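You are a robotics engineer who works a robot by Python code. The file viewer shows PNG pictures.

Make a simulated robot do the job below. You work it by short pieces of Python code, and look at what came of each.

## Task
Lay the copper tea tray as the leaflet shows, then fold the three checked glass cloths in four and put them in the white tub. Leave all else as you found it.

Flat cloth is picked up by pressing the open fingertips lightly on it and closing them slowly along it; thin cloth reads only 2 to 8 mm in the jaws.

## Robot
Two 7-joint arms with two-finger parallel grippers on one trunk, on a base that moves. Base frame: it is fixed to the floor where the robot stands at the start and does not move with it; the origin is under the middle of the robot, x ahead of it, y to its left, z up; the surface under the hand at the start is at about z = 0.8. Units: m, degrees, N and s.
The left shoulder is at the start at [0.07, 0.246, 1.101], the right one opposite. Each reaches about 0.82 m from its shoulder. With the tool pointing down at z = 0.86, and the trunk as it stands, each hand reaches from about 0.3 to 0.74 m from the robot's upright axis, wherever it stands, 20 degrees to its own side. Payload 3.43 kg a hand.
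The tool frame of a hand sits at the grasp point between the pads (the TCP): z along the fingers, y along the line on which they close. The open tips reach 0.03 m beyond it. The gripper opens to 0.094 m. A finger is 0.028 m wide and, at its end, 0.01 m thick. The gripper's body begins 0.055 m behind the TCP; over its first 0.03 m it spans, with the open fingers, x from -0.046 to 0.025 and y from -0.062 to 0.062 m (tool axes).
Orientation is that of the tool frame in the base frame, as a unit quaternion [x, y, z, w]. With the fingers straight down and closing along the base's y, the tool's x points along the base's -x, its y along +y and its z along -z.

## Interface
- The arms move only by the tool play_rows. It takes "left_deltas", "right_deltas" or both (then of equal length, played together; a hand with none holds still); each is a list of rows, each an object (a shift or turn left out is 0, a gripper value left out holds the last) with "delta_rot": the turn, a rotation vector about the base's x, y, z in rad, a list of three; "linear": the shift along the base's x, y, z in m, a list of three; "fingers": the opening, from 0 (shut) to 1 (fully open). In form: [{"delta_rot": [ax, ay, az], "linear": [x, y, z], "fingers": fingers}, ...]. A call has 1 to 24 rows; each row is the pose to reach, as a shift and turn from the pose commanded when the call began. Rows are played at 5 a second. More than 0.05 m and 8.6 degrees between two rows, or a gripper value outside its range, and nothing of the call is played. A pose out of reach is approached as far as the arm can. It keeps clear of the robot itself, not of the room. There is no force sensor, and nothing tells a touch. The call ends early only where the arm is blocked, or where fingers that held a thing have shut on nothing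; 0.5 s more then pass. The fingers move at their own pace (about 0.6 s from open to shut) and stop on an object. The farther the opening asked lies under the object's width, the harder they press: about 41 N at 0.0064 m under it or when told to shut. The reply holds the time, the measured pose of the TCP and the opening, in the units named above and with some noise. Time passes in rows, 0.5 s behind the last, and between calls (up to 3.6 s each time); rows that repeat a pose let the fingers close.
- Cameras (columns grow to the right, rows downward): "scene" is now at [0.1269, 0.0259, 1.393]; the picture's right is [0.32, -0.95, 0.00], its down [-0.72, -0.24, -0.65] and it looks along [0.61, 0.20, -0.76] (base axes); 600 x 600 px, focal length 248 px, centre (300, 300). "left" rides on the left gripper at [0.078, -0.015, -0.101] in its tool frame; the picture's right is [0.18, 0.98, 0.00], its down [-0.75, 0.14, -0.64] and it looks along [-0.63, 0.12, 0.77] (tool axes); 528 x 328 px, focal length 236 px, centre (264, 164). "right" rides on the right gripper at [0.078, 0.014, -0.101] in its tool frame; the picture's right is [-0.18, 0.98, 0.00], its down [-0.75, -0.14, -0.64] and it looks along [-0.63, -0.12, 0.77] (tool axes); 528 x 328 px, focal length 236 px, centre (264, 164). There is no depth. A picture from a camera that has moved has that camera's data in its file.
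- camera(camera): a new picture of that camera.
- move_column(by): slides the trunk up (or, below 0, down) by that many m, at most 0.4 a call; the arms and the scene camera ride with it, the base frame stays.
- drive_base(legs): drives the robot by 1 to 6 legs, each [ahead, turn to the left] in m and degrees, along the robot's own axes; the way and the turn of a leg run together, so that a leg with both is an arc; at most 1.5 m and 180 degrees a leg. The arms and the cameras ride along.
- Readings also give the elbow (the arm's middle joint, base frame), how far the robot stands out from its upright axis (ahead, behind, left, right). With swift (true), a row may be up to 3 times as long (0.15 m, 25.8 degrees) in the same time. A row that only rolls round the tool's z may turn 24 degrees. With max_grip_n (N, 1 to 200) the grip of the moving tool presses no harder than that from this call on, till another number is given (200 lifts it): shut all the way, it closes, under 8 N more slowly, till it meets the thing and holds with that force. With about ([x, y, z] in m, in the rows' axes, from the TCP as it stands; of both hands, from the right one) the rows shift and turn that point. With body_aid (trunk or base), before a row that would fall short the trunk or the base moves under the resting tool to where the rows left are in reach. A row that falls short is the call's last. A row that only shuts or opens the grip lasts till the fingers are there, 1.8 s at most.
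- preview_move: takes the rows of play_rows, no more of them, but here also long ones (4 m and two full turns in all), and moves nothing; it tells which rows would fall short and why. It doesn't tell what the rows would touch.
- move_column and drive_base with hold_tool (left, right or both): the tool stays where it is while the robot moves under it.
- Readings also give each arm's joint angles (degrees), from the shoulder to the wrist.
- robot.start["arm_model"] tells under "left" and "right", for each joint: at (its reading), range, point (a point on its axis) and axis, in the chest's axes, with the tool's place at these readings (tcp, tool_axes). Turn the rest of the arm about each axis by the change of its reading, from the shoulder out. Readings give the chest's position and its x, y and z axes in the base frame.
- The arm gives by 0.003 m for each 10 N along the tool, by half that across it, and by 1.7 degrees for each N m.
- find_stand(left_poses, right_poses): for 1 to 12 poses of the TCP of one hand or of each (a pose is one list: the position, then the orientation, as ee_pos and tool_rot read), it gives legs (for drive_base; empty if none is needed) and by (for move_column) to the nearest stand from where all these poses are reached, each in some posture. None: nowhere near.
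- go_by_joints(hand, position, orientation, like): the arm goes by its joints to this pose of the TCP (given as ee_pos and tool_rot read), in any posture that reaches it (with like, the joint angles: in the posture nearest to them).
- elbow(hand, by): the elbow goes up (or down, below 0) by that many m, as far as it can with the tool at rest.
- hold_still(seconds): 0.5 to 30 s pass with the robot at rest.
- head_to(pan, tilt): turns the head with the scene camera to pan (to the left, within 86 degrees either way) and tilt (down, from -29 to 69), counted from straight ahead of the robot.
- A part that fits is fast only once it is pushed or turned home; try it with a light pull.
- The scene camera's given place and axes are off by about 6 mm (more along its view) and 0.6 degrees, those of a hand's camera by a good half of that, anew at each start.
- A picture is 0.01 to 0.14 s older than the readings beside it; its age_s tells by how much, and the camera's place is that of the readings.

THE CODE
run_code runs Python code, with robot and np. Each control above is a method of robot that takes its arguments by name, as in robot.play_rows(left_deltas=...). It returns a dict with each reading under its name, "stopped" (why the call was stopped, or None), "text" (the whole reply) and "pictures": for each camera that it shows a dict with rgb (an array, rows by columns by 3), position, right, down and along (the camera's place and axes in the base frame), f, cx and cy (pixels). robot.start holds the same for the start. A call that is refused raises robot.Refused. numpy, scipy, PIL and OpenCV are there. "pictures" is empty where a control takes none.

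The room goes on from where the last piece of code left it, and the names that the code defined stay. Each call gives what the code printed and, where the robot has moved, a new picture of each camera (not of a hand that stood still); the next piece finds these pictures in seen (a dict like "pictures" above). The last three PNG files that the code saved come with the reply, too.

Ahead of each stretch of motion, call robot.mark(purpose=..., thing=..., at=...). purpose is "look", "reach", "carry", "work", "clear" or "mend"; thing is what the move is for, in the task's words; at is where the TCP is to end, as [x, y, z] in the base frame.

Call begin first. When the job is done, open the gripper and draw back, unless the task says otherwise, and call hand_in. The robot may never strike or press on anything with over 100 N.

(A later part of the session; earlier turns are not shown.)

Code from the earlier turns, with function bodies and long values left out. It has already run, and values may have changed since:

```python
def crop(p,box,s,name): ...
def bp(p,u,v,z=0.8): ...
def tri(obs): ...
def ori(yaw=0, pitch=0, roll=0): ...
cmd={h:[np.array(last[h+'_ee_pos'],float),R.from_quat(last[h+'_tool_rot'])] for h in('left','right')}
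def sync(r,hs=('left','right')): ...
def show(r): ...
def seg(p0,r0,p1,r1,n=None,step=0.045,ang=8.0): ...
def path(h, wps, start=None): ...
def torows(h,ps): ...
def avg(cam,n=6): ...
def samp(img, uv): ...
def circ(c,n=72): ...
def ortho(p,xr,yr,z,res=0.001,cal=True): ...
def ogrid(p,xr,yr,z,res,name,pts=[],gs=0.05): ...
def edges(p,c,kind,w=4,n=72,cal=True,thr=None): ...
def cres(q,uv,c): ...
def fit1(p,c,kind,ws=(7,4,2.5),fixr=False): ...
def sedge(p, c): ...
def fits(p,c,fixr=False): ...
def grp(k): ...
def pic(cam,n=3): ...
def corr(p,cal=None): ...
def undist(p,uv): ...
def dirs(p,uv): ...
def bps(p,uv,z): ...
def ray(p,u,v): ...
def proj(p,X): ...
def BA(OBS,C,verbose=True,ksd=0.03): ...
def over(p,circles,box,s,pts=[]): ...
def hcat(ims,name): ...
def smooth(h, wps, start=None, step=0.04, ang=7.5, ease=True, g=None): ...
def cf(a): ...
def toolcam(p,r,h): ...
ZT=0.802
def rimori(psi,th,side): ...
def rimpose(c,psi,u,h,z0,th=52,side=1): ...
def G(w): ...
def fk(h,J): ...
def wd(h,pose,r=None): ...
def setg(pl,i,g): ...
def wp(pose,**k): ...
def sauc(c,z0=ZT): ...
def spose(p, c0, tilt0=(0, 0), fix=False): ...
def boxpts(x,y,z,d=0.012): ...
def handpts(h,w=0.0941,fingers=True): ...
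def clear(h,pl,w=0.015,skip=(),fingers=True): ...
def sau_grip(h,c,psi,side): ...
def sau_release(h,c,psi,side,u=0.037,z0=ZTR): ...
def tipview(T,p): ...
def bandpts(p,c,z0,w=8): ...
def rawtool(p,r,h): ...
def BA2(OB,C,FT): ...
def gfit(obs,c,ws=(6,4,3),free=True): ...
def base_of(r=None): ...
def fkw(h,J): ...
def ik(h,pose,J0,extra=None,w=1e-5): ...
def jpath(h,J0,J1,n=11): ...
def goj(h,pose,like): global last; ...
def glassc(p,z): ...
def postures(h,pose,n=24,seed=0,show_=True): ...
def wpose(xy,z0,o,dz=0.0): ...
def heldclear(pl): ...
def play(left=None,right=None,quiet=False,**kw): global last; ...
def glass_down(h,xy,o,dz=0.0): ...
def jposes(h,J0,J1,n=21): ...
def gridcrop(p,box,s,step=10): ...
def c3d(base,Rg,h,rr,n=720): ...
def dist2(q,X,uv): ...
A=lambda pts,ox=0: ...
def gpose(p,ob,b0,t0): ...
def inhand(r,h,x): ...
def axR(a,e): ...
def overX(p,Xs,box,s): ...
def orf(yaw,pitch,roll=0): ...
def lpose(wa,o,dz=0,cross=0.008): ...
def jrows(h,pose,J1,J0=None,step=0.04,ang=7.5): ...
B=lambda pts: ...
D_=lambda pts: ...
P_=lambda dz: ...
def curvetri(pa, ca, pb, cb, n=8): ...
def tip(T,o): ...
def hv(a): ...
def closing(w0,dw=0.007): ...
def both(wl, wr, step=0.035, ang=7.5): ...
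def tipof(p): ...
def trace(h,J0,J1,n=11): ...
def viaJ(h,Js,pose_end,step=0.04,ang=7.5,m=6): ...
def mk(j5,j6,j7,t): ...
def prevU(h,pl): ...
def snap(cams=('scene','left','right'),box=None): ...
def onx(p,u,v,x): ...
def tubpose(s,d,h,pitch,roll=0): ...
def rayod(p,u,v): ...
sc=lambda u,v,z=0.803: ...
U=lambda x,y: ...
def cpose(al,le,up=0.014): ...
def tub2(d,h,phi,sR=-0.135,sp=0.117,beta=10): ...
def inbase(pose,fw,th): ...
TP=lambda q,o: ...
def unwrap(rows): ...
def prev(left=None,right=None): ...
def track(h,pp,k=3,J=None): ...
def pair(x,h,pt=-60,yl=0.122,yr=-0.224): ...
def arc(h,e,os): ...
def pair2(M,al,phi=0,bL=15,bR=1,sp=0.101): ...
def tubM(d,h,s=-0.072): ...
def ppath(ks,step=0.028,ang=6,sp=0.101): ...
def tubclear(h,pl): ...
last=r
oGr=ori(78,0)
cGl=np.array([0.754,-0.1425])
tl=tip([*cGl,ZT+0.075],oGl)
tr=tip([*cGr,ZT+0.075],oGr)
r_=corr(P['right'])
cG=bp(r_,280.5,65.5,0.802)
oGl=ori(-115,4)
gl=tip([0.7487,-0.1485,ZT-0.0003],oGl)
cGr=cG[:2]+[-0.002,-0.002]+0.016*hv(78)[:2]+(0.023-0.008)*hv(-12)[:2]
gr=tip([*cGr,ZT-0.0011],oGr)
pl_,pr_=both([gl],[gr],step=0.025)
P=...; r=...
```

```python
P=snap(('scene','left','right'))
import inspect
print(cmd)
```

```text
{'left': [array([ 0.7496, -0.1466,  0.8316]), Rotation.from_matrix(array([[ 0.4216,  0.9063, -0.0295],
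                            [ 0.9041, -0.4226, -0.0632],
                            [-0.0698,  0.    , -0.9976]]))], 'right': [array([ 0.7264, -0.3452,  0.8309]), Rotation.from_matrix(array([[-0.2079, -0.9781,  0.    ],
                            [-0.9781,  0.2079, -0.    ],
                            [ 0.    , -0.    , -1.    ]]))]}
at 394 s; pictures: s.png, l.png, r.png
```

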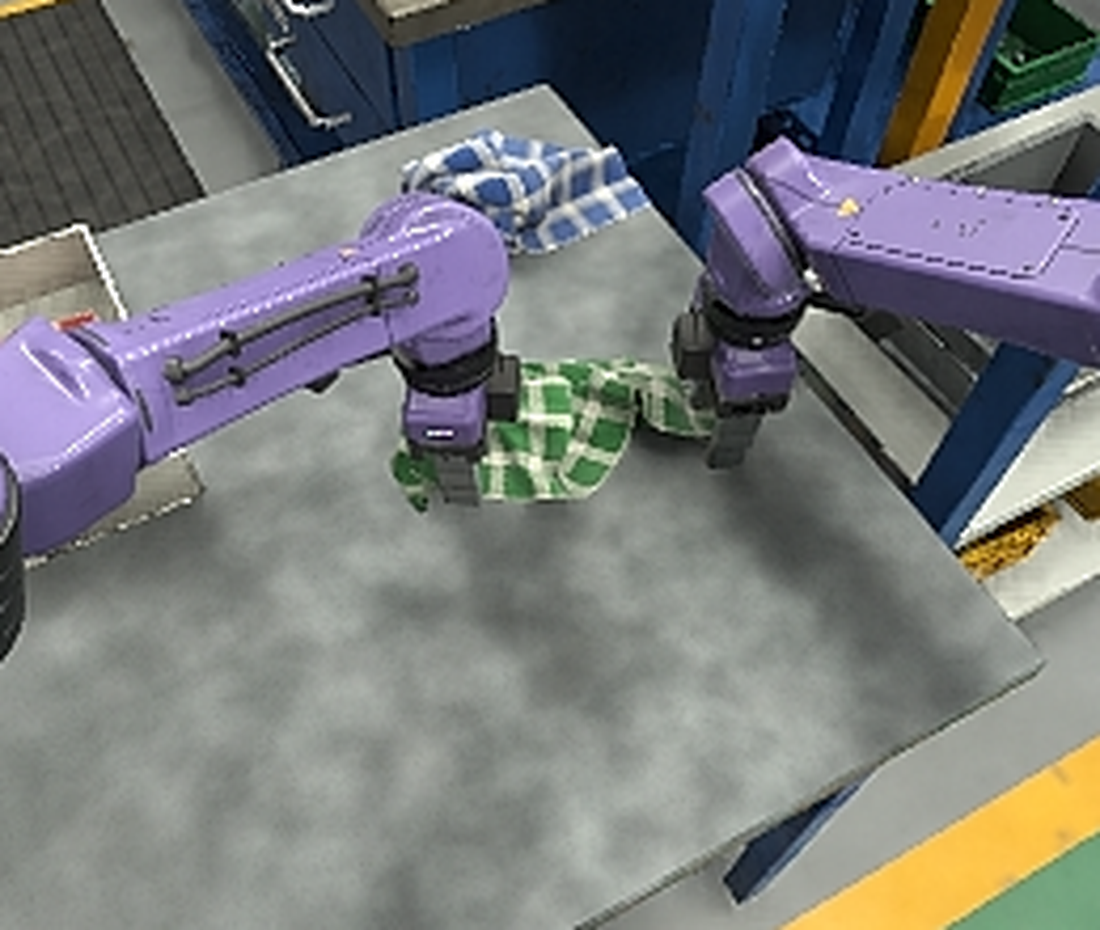

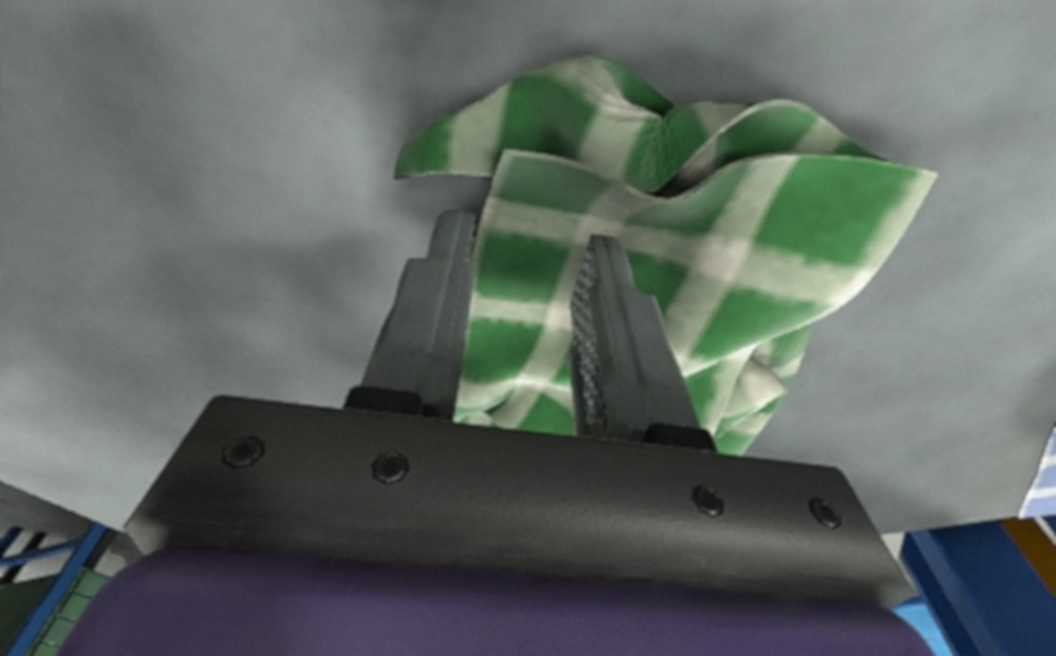

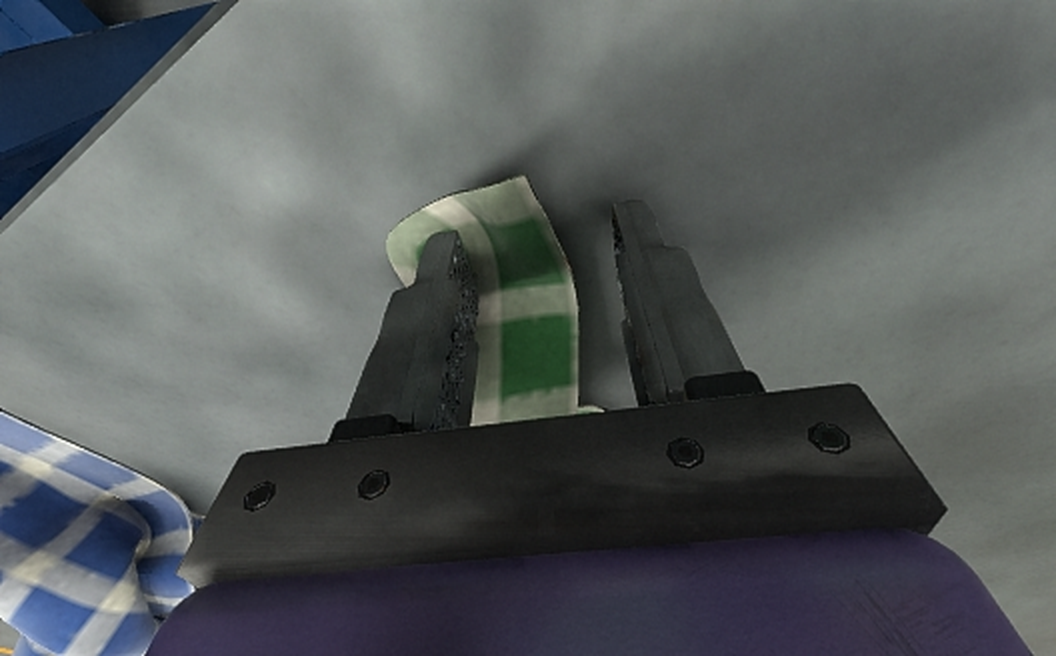

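```python
robot.mark(purpose='reach',thing='green checked glass cloth',at=[float(x) for x in cmd['right'][0]])
r=play(left=path('left',closing(0.034)),right=path('right',closing(0.046)))
```

```text
t 401.4 stopped None
  left [0.7497, -0.1465, 0.8339] err [0.0001 0.0001 0.0023] 0.1deg w 0.0 J [79.2, -6.1, 71.5, 41.1, -57.3, -81.1, -34.3] el [0.567, 0.121, 1.131]
  right [0.7259, -0.3442, 0.8328] err [-0.0005  0.001   0.0019] 0.5deg w 0.0053 J [84.4, 34.2, 68.7, 68.5, 73.1, 76.9, 103.4] el [0.432, -0.438, 1.158]
at 401 s; pictures: scene, right, left
```

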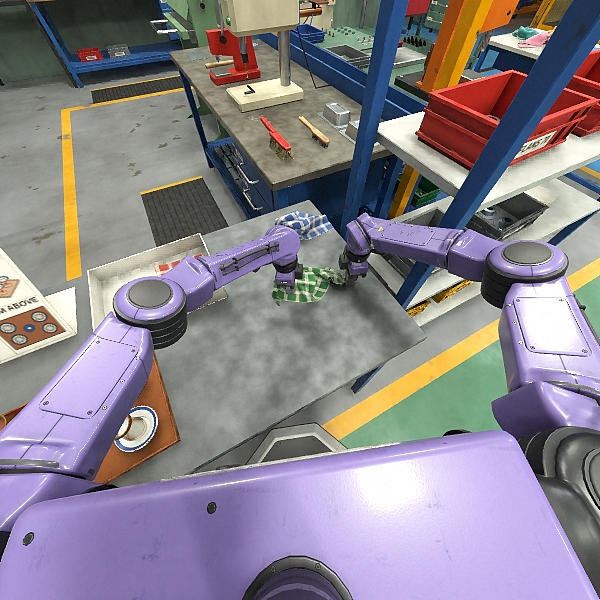

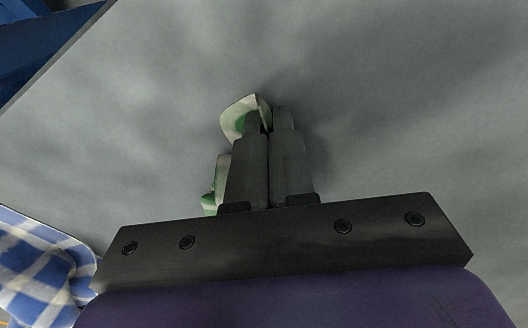

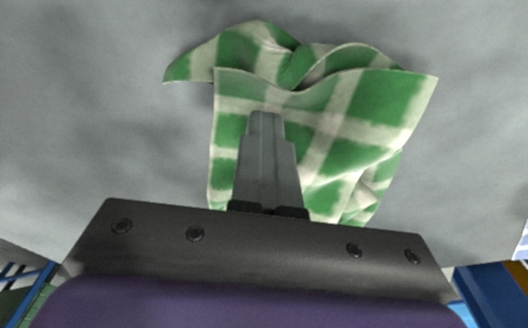

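```python
P2=snap(('scene','left','right'))
print(last['text'][:1500])
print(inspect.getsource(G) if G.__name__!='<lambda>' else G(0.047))
```

```text
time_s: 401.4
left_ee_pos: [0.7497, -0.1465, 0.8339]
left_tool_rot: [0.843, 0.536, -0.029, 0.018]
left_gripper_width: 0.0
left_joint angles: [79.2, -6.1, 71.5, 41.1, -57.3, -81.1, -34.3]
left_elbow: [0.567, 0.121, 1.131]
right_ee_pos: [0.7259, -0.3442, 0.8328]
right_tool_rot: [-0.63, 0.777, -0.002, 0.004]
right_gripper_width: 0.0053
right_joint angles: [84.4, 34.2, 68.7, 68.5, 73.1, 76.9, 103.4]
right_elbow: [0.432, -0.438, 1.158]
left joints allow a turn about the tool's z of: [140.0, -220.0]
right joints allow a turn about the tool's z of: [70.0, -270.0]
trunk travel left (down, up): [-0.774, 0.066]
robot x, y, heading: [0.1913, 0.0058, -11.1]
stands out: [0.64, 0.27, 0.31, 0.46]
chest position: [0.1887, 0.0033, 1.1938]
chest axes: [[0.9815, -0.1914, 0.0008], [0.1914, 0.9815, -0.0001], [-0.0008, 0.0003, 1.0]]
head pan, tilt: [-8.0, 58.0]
at 401 s; pictures: s.png, l.png, r.png
```

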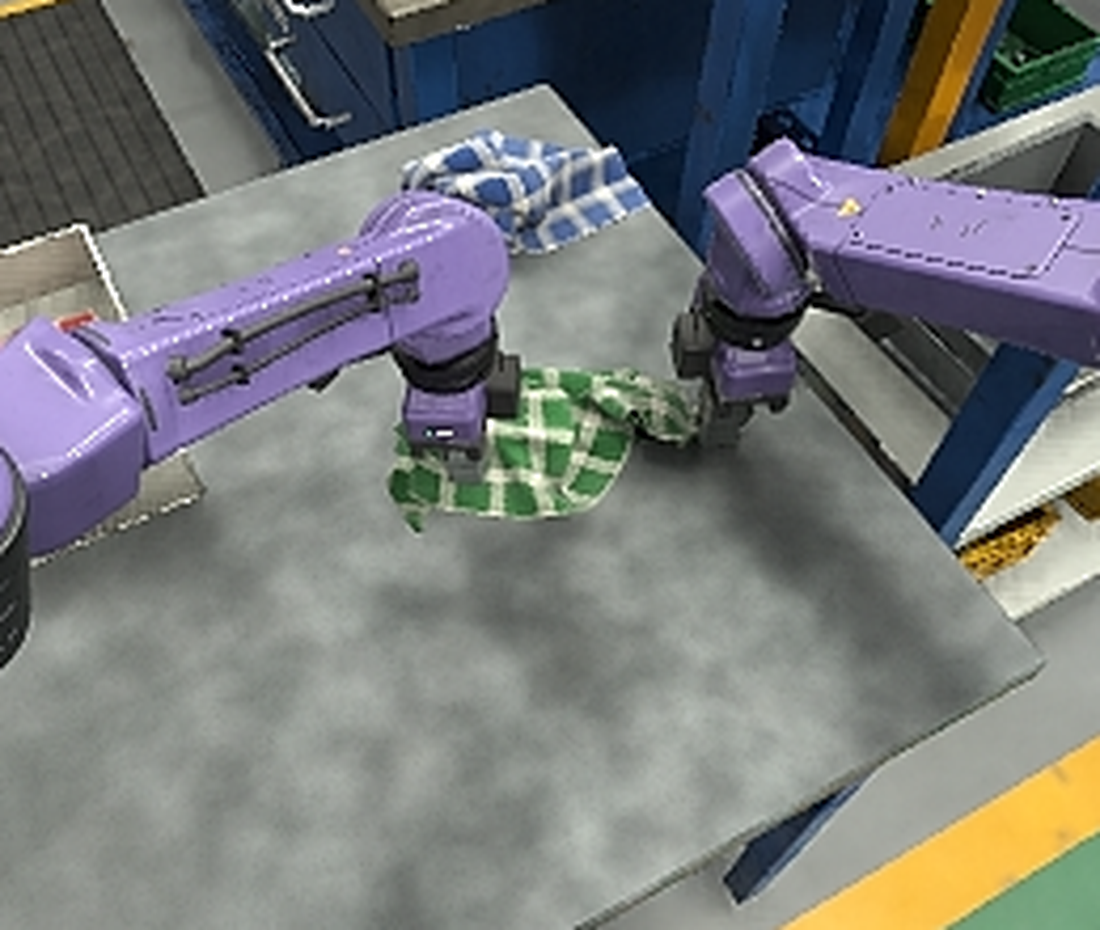

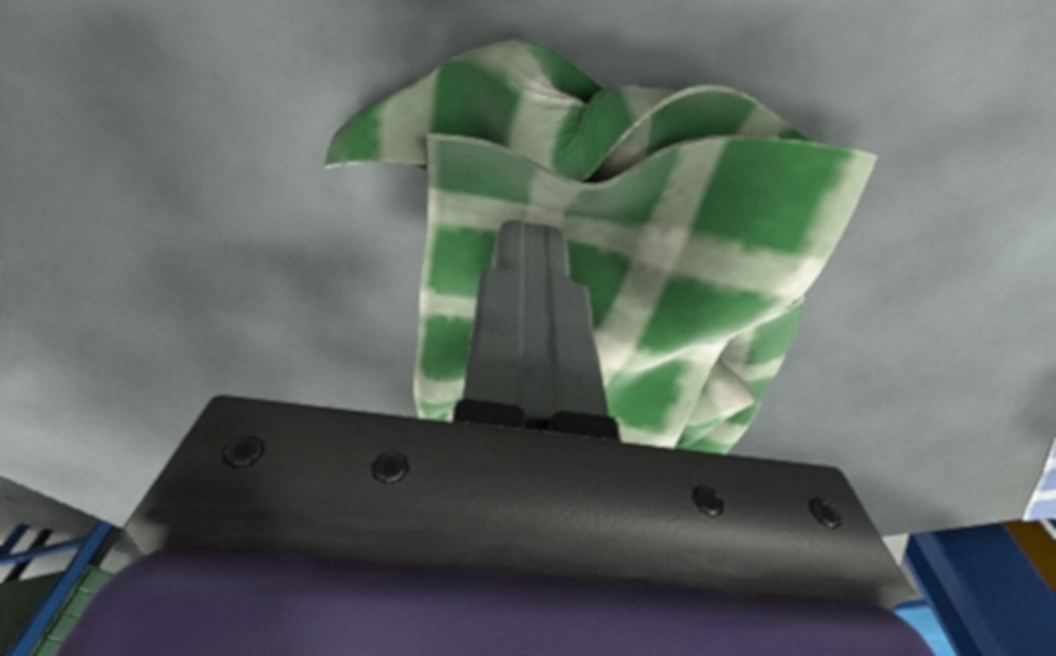

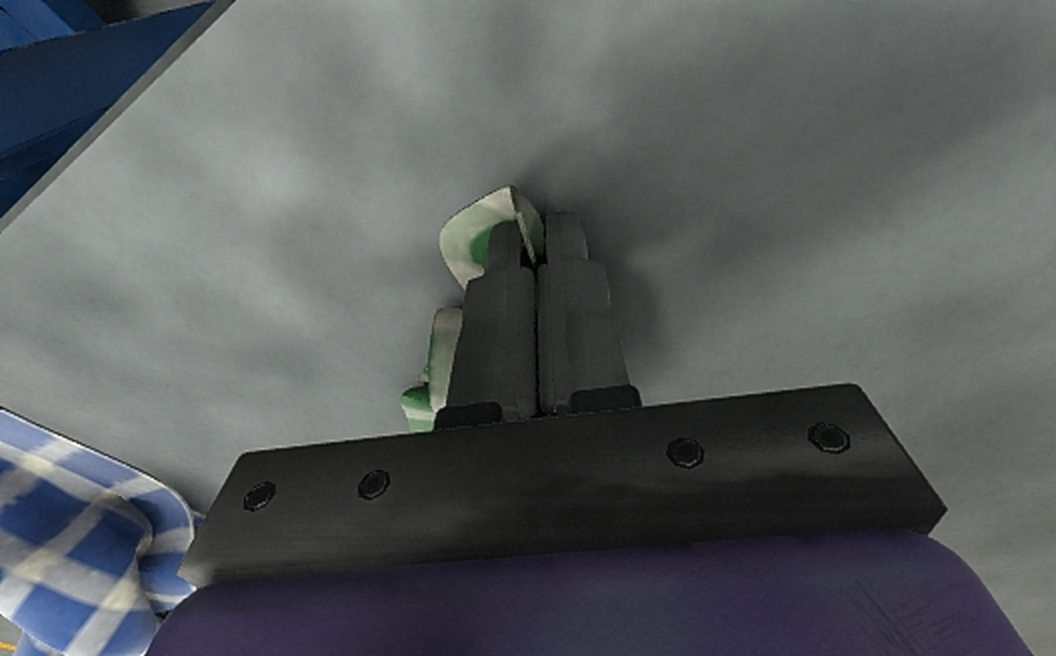

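```python
L=P2['left']; c=corr(L)
for nm,(u,v) in dict(A=(428,135),e1=(428,200),e2=(422,290),e3=(415,380),D=(325,165),u1=(430,165),f1=(875,155),f2=(800,300),f3=(605,380)).items():
    print(nm,[np.round(bp(c,u/2,v/2,z)[:2],4).tolist() for z in (0.804,0.812)])
print('tip',TP(*cmd['left']))
S=P2['scene']; 
ogrid(S,(0.66,0.90),(-0.40,-0.04),0.805,0.0004,'o.png',0.02)
ogrid(L,(0.68,0.86),(-0.24,-0.04),0.805,0.00025,'ol.png',0.02)
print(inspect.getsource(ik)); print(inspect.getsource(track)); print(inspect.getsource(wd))
```

```text
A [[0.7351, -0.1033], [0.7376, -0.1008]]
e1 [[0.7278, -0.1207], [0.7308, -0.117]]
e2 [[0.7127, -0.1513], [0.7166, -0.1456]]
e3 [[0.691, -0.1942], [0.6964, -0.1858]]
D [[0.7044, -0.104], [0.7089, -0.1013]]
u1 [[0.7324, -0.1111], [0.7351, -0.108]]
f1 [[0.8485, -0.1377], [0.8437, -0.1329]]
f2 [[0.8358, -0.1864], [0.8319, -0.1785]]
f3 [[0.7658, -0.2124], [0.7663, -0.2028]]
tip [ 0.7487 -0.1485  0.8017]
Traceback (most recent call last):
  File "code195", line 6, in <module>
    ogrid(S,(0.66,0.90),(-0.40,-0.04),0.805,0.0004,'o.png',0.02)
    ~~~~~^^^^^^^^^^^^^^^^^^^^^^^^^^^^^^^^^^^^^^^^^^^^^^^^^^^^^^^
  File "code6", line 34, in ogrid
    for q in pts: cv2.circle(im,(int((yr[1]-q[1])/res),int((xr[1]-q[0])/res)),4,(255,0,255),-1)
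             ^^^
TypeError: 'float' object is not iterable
at 401 s; pictures: none, as the robot has not moved
```

```python
ogrid(S,(0.66,0.90),(-0.40,-0.04),0.805,0.0004,'o.png',gs=0.02)
ogrid(L,(0.68,0.86),(-0.24,-0.04),0.805,0.00025,'ol.png',gs=0.02)
e1=np.array([0.7285,-0.1198]); e2=np.array([0.7135,-0.1502]); ed=(e2-e1)/np.linalg.norm(e2-e1); nrm=np.array([-ed[1],ed[0]]); print(ed,nrm,np.degrees(np.arctan2(ed[1],ed[0])))
A=np.array([0.7362,-0.1022])
ctr=A+ed*0.038+nrm*0.008
gl=tip([*ctr,ZT-0.0015],ori(-116,0,0)); print(gl[0], ori(-116,0,2).apply([0,1,0]))
p0,o0=cmd['left']
pl=path('left',[dict(p=p0+[0,0,0.012],n=1),dict(p=gl[0]+[0,0,0.012],r=gl[1],g=G(0.03),n=2),dict(p=gl[0],n=2)])
r=prev(left=pl)
```

```text
[-0.4425 -0.8968] [ 0.8968 -0.4425] -116.26270158510134
[ 0.7266 -0.1398  0.8305] [ 0.8982 -0.4381  0.0349]
every row is in reach
at 401 s; pictures: scene, o.png, ol.png
```

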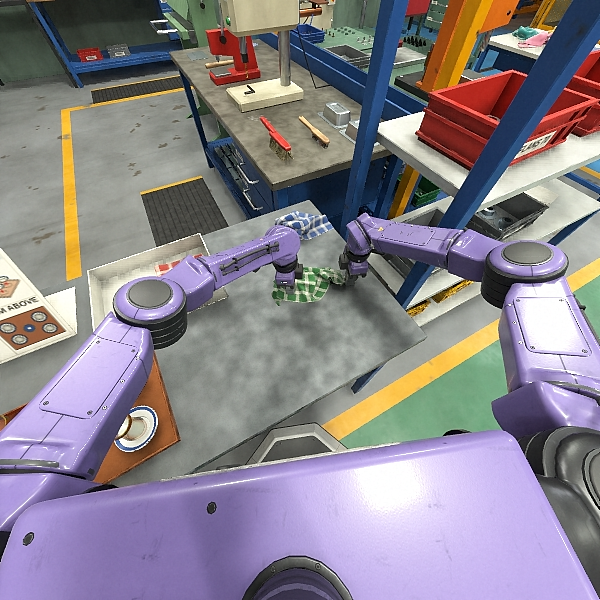

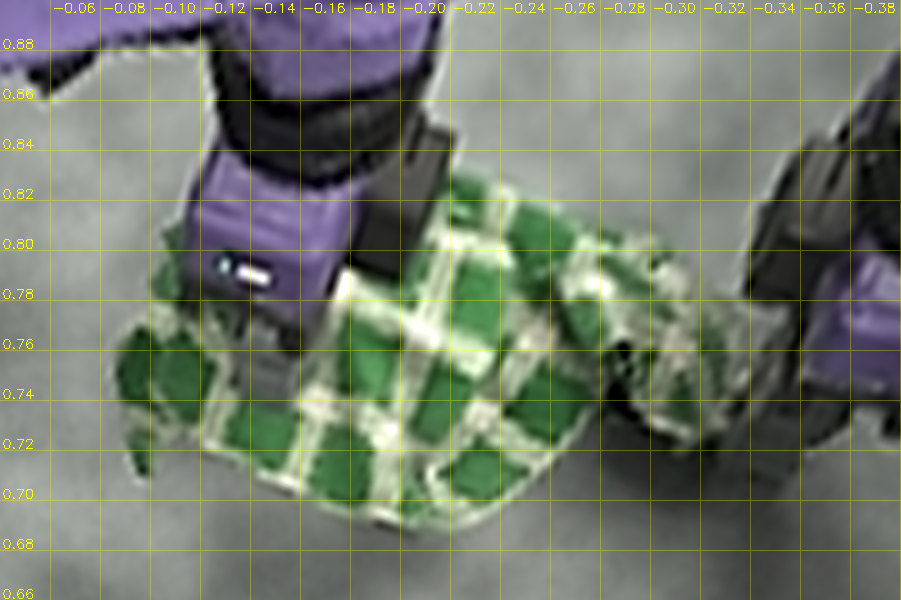

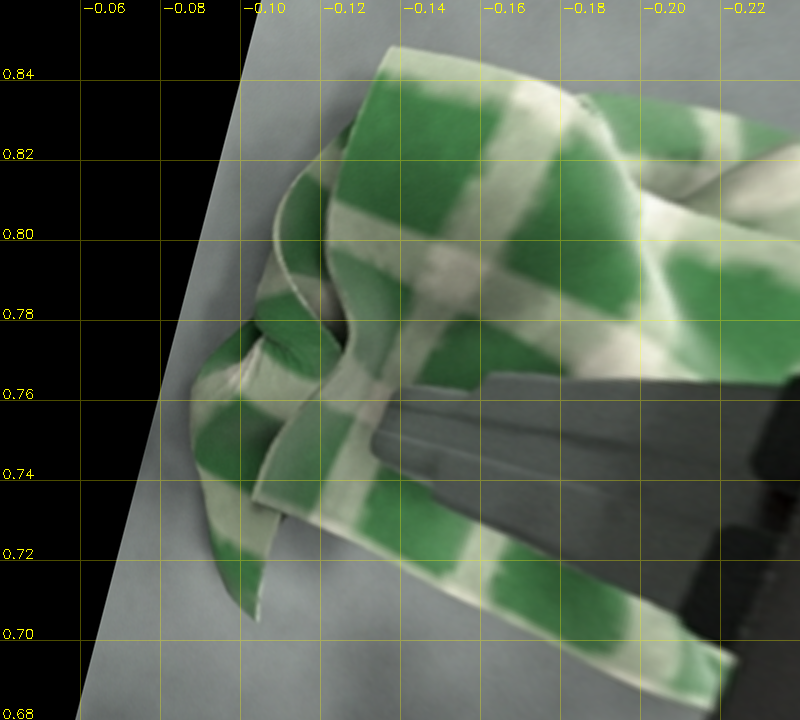

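```python
ctr=A+ed*0.038+nrm*0.006
gl=tip([*ctr,ZT-0.0016],ori(-116,0,2))
p0,o0=cmd['left']
pl=path('left',[dict(p=p0+[0,0,0.016],n=1),dict(p=gl[0]+[0,0,0.016],r=gl[1],g=G(0.032),n=2),dict(p=gl[0]+[0,0,0.004],n=1),dict(p=gl[0],n=1)])
robot.mark(purpose='mend',thing='green checked glass cloth',at=[float(x) for x in gl[0]])
r=play(left=pl)
P=snap(('left',))
```

```text
t 402.8 stopped None
  left [0.7237, -0.1377, 0.8318] err [-0.0001  0.0008  0.0014] 0.3deg w 0.0319 J [82.9, -0.9, 67.7, 56.9, -63.3, -77.8, -24.4] el [0.579, 0.145, 1.146]
  right [0.726, -0.3443, 0.8328] err [-0.0004  0.0009  0.0019] 0.5deg w 0.0053 J [84.6, 34.2, 68.7, 68.6, 73.1, 77.0, 103.4] el [0.432, -0.438, 1.158]
at 403 s; pictures: scene, left, l.png
```

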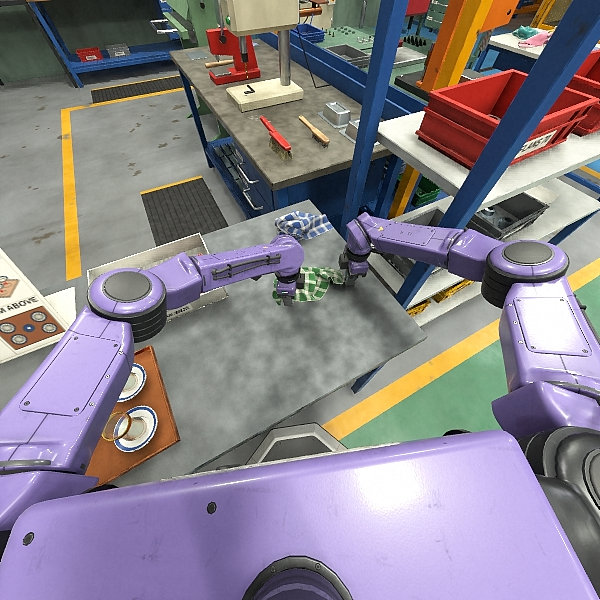

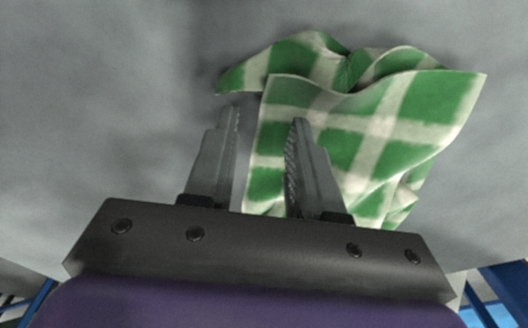

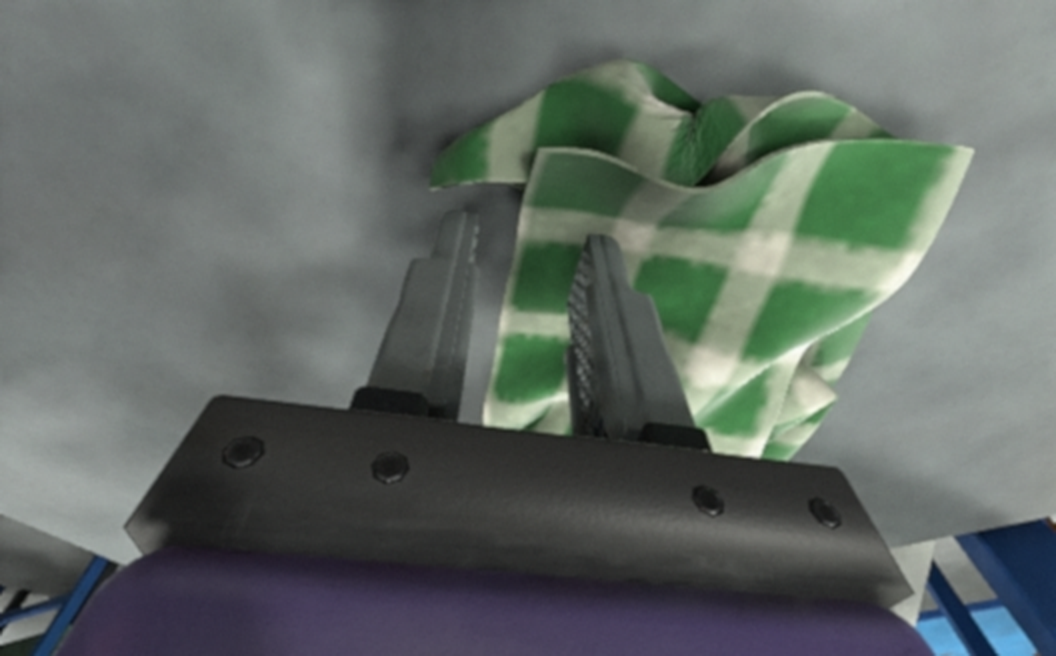

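```python
r=play(left=path('left',closing(0.032,0.006)))
P=snap(('left',))
```

```text
t 404.9 stopped None
  left [0.7235, -0.1377, 0.8319] err [-0.0003  0.0008  0.0015] 0.3deg w 0.0 J [83.0, -1.1, 67.5, 56.8, -63.1, -77.9, -24.3] el [0.579, 0.144, 1.146]
  right [0.726, -0.3442, 0.8328] err [-0.0004  0.001   0.0019] 0.5deg w 0.0053 J [84.5, 34.2, 68.7, 68.6, 73.1, 77.0, 103.4] el [0.432, -0.438, 1.158]
at 405 s; pictures: scene, left, l.png
```

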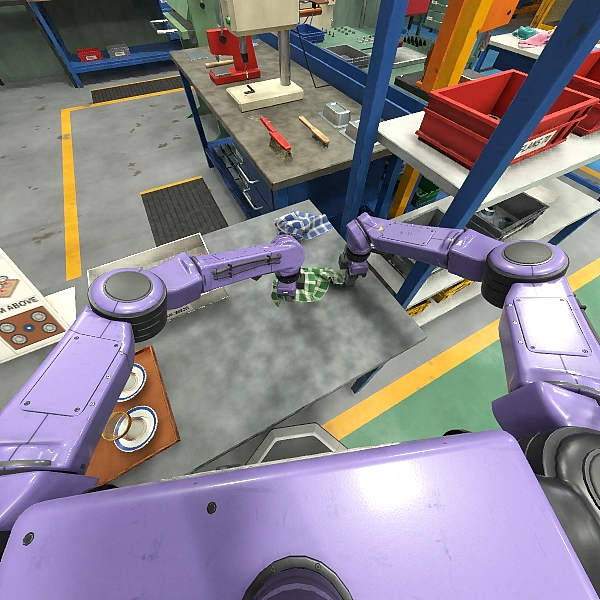

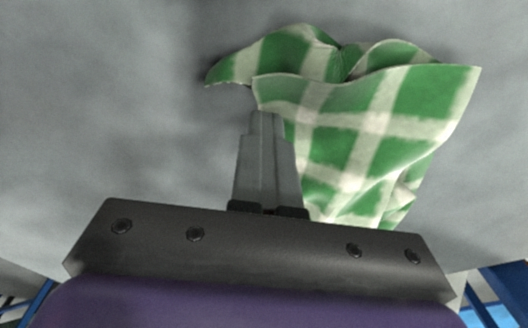

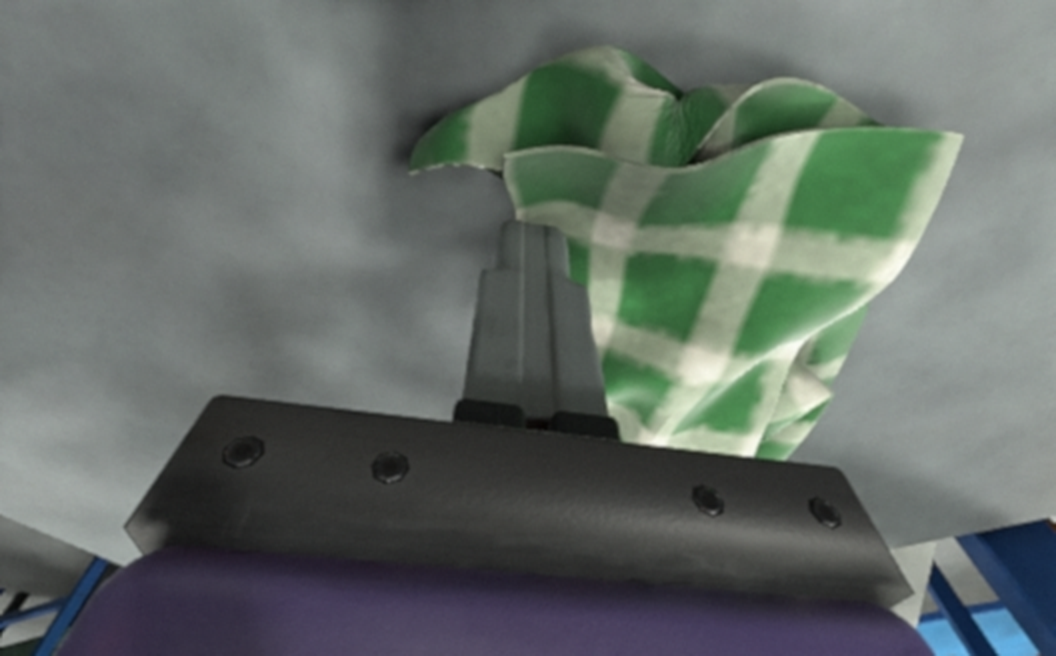

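```python
p0,o0=cmd['left']
robot.mark(purpose='work',thing='green checked glass cloth',at=[float(x) for x in p0+[0,0,0.028]])
r=play(left=path('left',[dict(p=p0+[0,0,0.028],n=2)]))
P=snap(('scene','left'))
```

```text
t 406.1 stopped None
  left [0.7236, -0.1377, 0.8588] err [-0.0002  0.0008  0.0004] 0.2deg w 0.0 J [85.5, 0.6, 69.4, 60.2, -61.9, -81.0, -22.2] el [0.583, 0.152, 1.16]
  right [0.7262, -0.3443, 0.8327] err [-0.0002  0.0009  0.0018] 0.5deg w 0.0053 J [84.5, 34.2, 68.7, 68.6, 73.1, 77.0, 103.4] el [0.432, -0.438, 1.158]
at 406 s; pictures: scene, left, s.png, l.png
```

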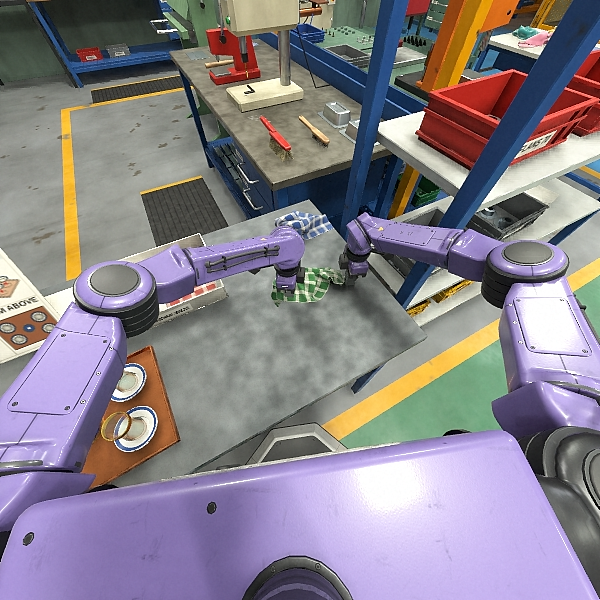

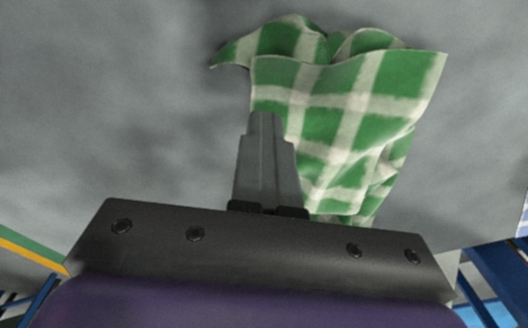

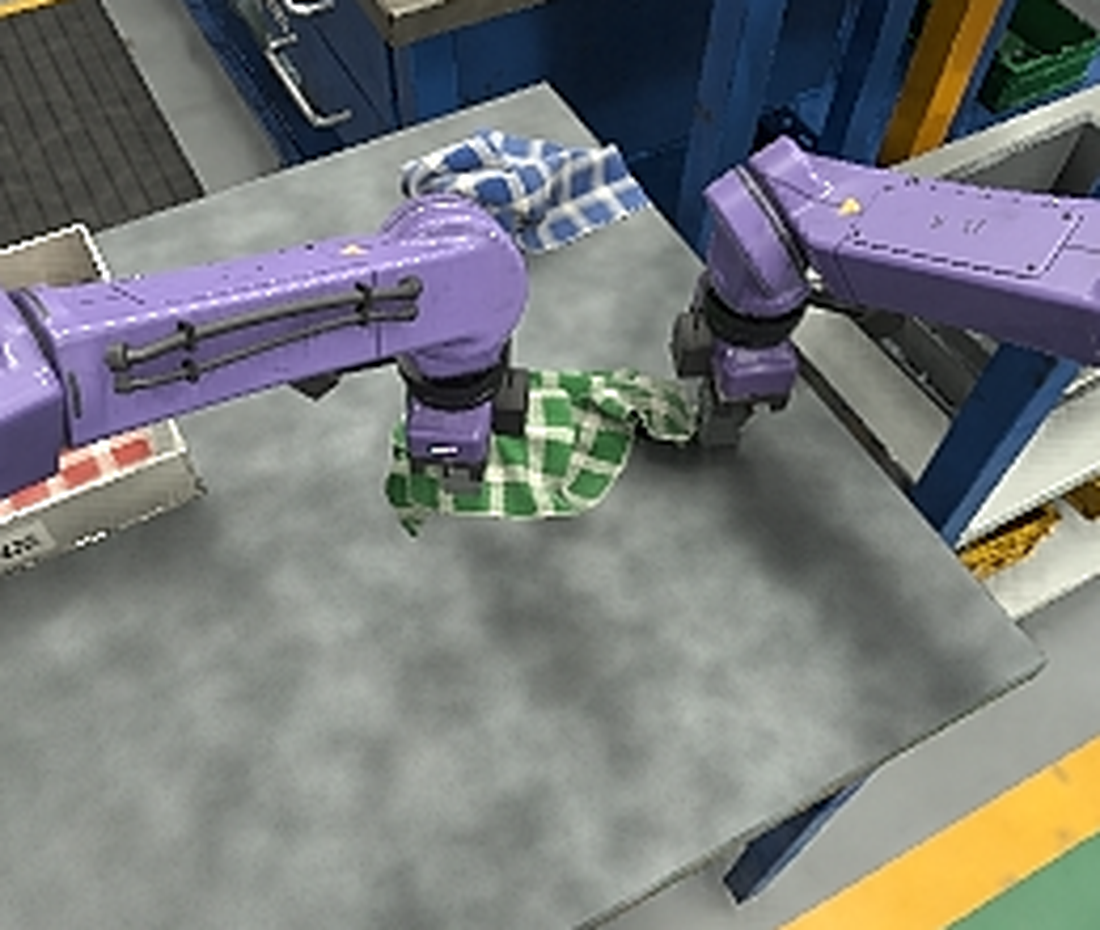

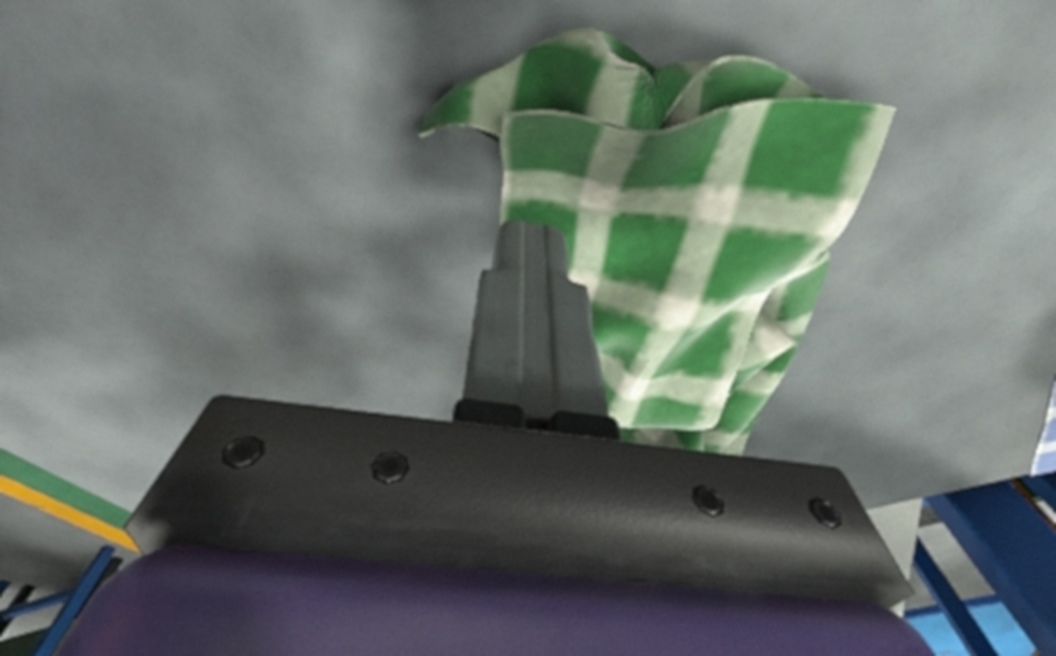

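```python
L=P['left']; c=corr(L)
for nm,(u,v) in dict(A=(505,113),e1=(503,180),e2=(503,218),D=(420,135),s1=(600,195),s2=(585,290)).items():
    print(nm,[np.round(bp(c,u/2,v/2,z)[:2],4).tolist() for z in (0.804,0.812)])
ogrid(P['scene'],(0.66,0.90),(-0.40,-0.04),0.805,0.0004,'o.png',gs=0.02)
ogrid(L,(0.68,0.86),(-0.24,-0.04),0.805,0.00025,'ol.png',gs=0.02)
```

```text
A [[0.7304, -0.1004], [0.7311, -0.0982]]
e1 [[0.7234, -0.1205], [0.7244, -0.1173]]
e2 [[0.7192, -0.1338], [0.7205, -0.1299]]
D [[0.7028, -0.0992], [0.7049, -0.0971]]
s1 [[0.7539, -0.1351], [0.7534, -0.1311]]
s2 [[0.7412, -0.1733], [0.7413, -0.1673]]
at 406 s; pictures: o.png, ol.png
```

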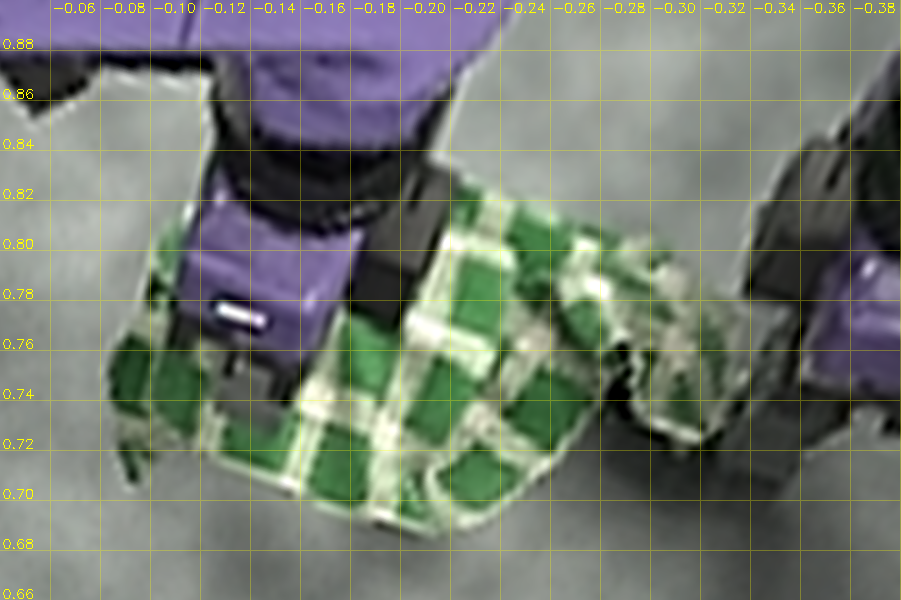

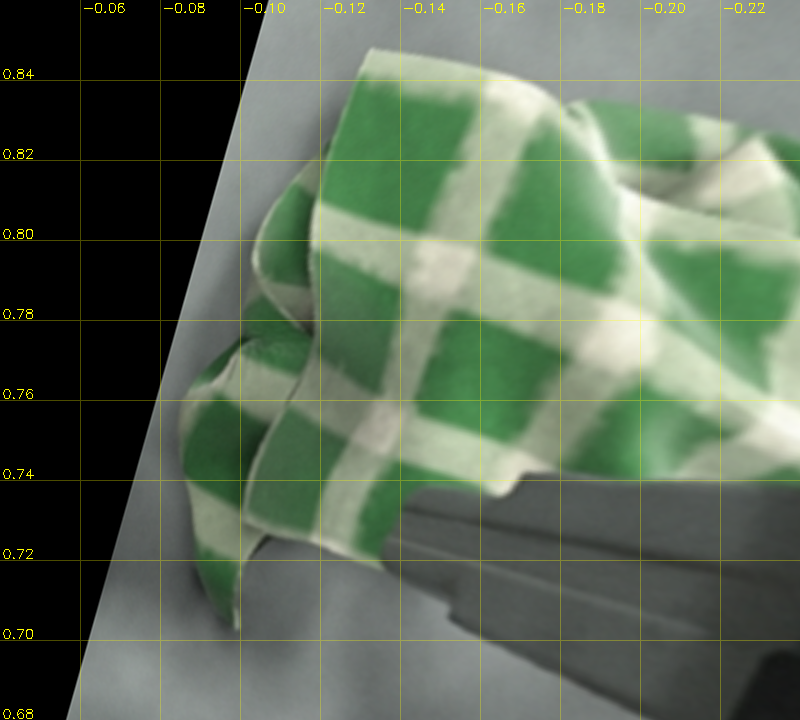

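```python
A=np.array([0.7305,-0.100]); ed=hv(-110)[:2]; nrm=hv(-20)[:2]
ctr=A+ed*0.05+nrm*0.0205
gl=tip([*ctr,ZT-0.002],ori(-110,0,0.5))
pl=path('left',[dict(p=gl[0]+[0,0,0.022],r=gl[1],g=G(0.048),n=2),dict(p=gl[0]+[0,0,0.006],n=1),dict(p=gl[0],n=1)])
r=prev(left=pl)
if 'every row' in r['text']:
    robot.mark(purpose='mend',thing='green checked glass cloth',at=[float(x) for x in gl[0]])
    r=play(left=pl)
    P=snap(('left',))
```

```text
every row is in reach
t 407.3 stopped None
  left [0.7324, -0.1533, 0.8329] err [-0.      0.0006  0.0029] 0.3deg w 0.0479 J [81.0, -6.9, 68.3, 45.8, -59.3, -81.1, -22.5] el [0.567, 0.117, 1.138]
  right [0.7257, -0.3443, 0.8328] err [-0.0007  0.0009  0.0019] 0.5deg w 0.0053 J [84.5, 34.2, 68.7, 68.5, 73.1, 76.9, 103.4] el [0.432, -0.438, 1.158]
at 407 s; pictures: scene, left, l.png
```

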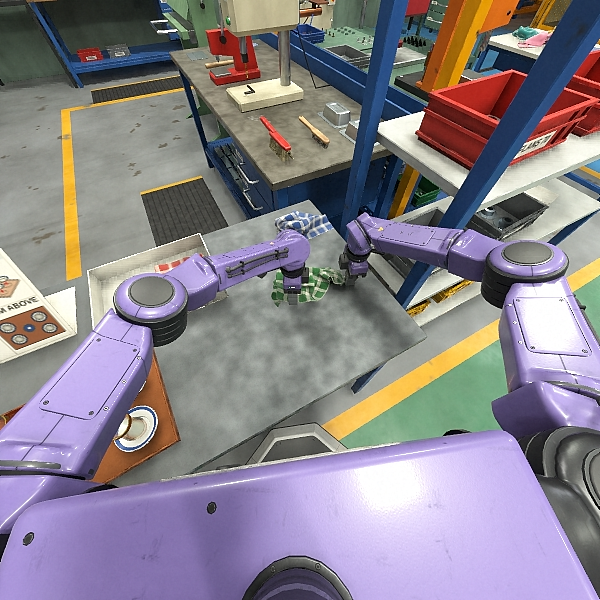

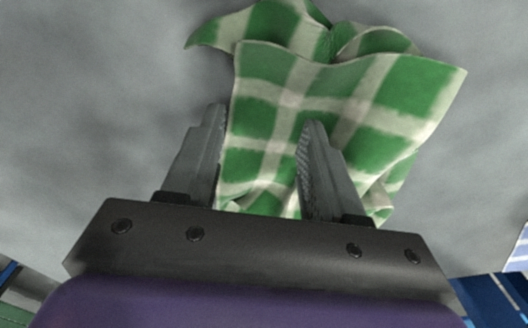

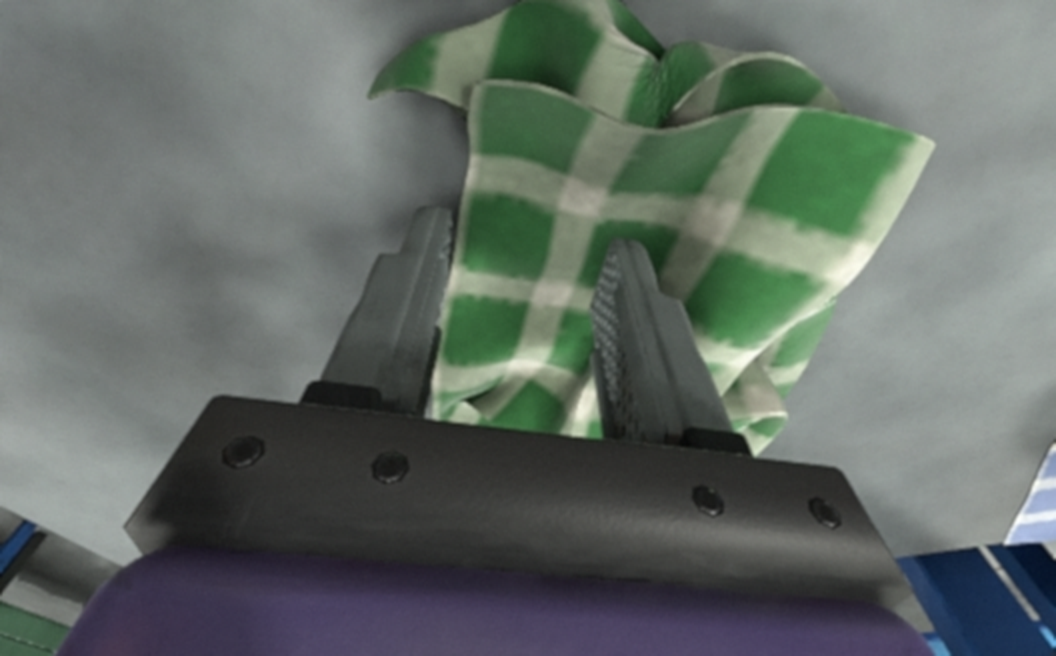

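```python
gl=tip([*ctr,ZT-0.0022],ori(-110,0,2.7))
pl=path('left',[dict(p=gl[0],r=gl[1],n=1),dict(n=1)]+closing(0.048,0.006))
robot.mark(purpose='mend',thing='green checked glass cloth',at=[float(x) for x in gl[0]])
r=play(left=pl)
P=snap(('left',))
```

```text
t 416.4 stopped None
  left [0.731, -0.1535, 0.8328] err [-0.0003  0.      0.003 ] 0.4deg w 0.0028 J [82.4, -5.5, 66.6, 50.1, -61.5, -77.7, -20.5] el [0.571, 0.1239, 1.144]
  right [0.7258, -0.3443, 0.8328] err [-0.0006  0.0009  0.0019] 0.5deg w 0.0053 J [84.5, 34.2, 68.7, 68.6, 73.1, 76.9, 103.4] el [0.432, -0.438, 1.158]
at 416 s; pictures: scene, left, l.png
```

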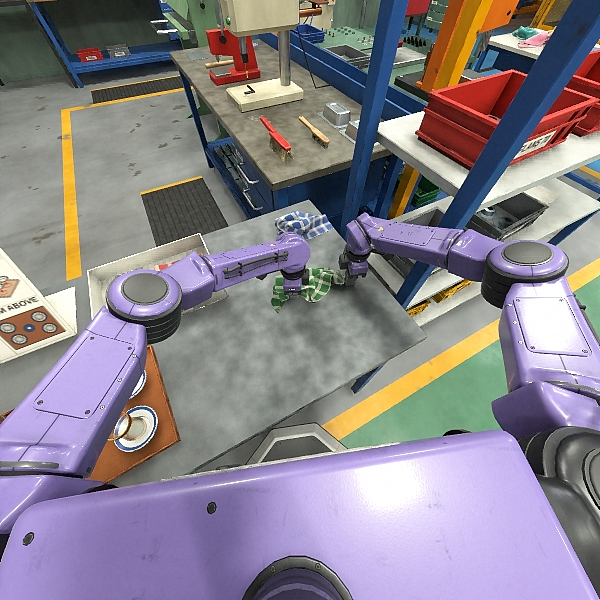

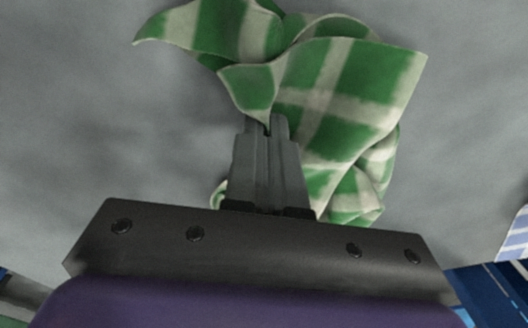

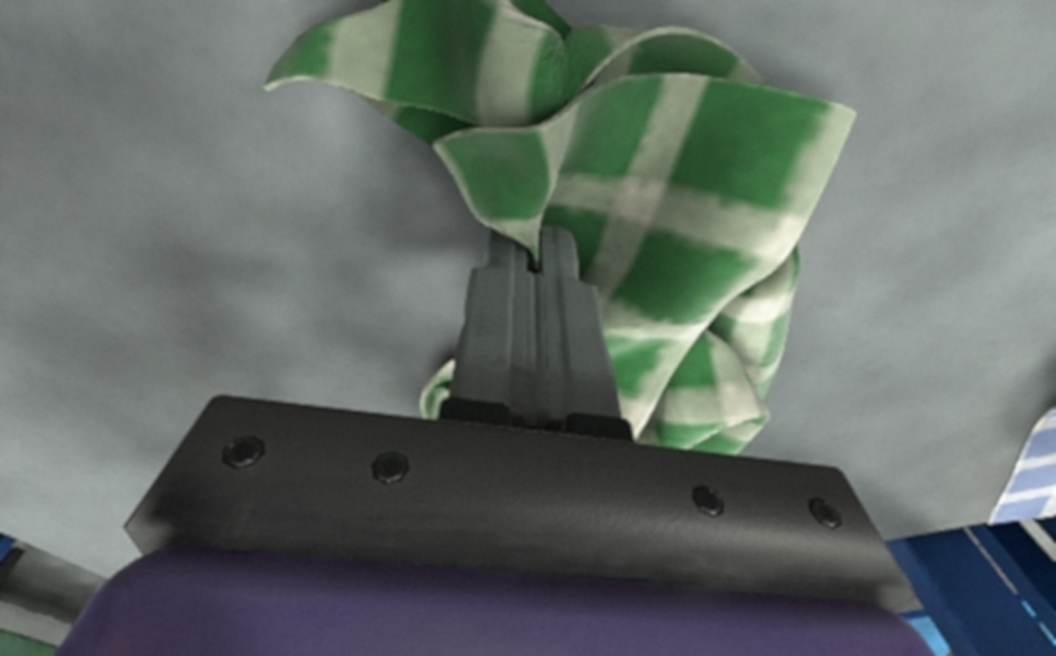

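```python
PSI=-14; uu=hv(PSI); vv=hv(PSI+90); F=np.array([0.725,-0.145,ZT])
S=P2['scene']; print('table',[bp(corr(S),u,v,ZT)[:2].round(3) for u,v in((426,338),(200,468),(309,200))])
def FP(a,b,h): return F+a*uu+b*vv+[0,0,h]
oL=ori(-90+PSI); oR=ori(90+PSI)
wl=[tip(TP(*cmd['left'])+[0,0.01,0.07],ori(-109,0,1)),tip(FP(0.012,0.07,0.2),ori(-106)),tip(FP(0.01,0.128,0.335),oL)]
wr=[tip(TP(*cmd['right'])+[-0.003,0.003,0.07],ori(78)),tip(FP(0.025,-0.178,0.2),ori(77)),tip(FP(0.01,-0.165,0.335),oR)]
pl,pr=both(wl,wr,step=0.035)
for w in wl+wr: print(w[0].round(3))
clear('left',pl); clear('right',pr)
r=prev(left=pl,right=pr); track('left',pl,4); track('right',pr,4)
```

```text
table [array([ 0.471, -0.471]), array([0.364, 0.186]), array([ 1.175, -0.364])]
[ 0.732 -0.144  0.9  ]
[ 0.754 -0.08   1.032]
[ 0.766 -0.023  1.167]
[ 0.723 -0.342  0.901]
[ 0.706 -0.324  1.032]
[ 0.695 -0.308  1.167]
left clear {} wd 0.545 0.586 n 12
right clear {} wd 0.502 0.545 n 12
every row is in reach
left 0 [ 85.  -4.  68.  52. -59. -80. -19.] 0.0 [0.57 0.13 1.16]
left 4 [ 99.   7.  71.  66. -48. -93. -12.] 0.0 [0.59 0.18 1.23]
left 8 [ 111.   16.   74.   70.  -34. -106.   -9.] 0.0 [0.58 0.23 1.29]
left 11 [ 118.   18.   75.   68.  -25. -116.   -7.] 0.0 [0.57 0.24 1.32]
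right 0 [ 87.  35.  68.  70.  73.  80. 103.] 0.0 [ 0.43 -0.44  1.17]
right 4 [101.  40.  69.  82.  73.  93. 103.] 0.0 [ 0.41 -0.46  1.23]
right 8 [115.  40.  70.  84.  75. 107.  99.] 0.0 [ 0.4  -0.46  1.28]
right 11 [122.  37.  70.  81.  76. 116.  94.] 0.0 [ 0.39 -0.44  1.32]
at 416 s; pictures: scene
```

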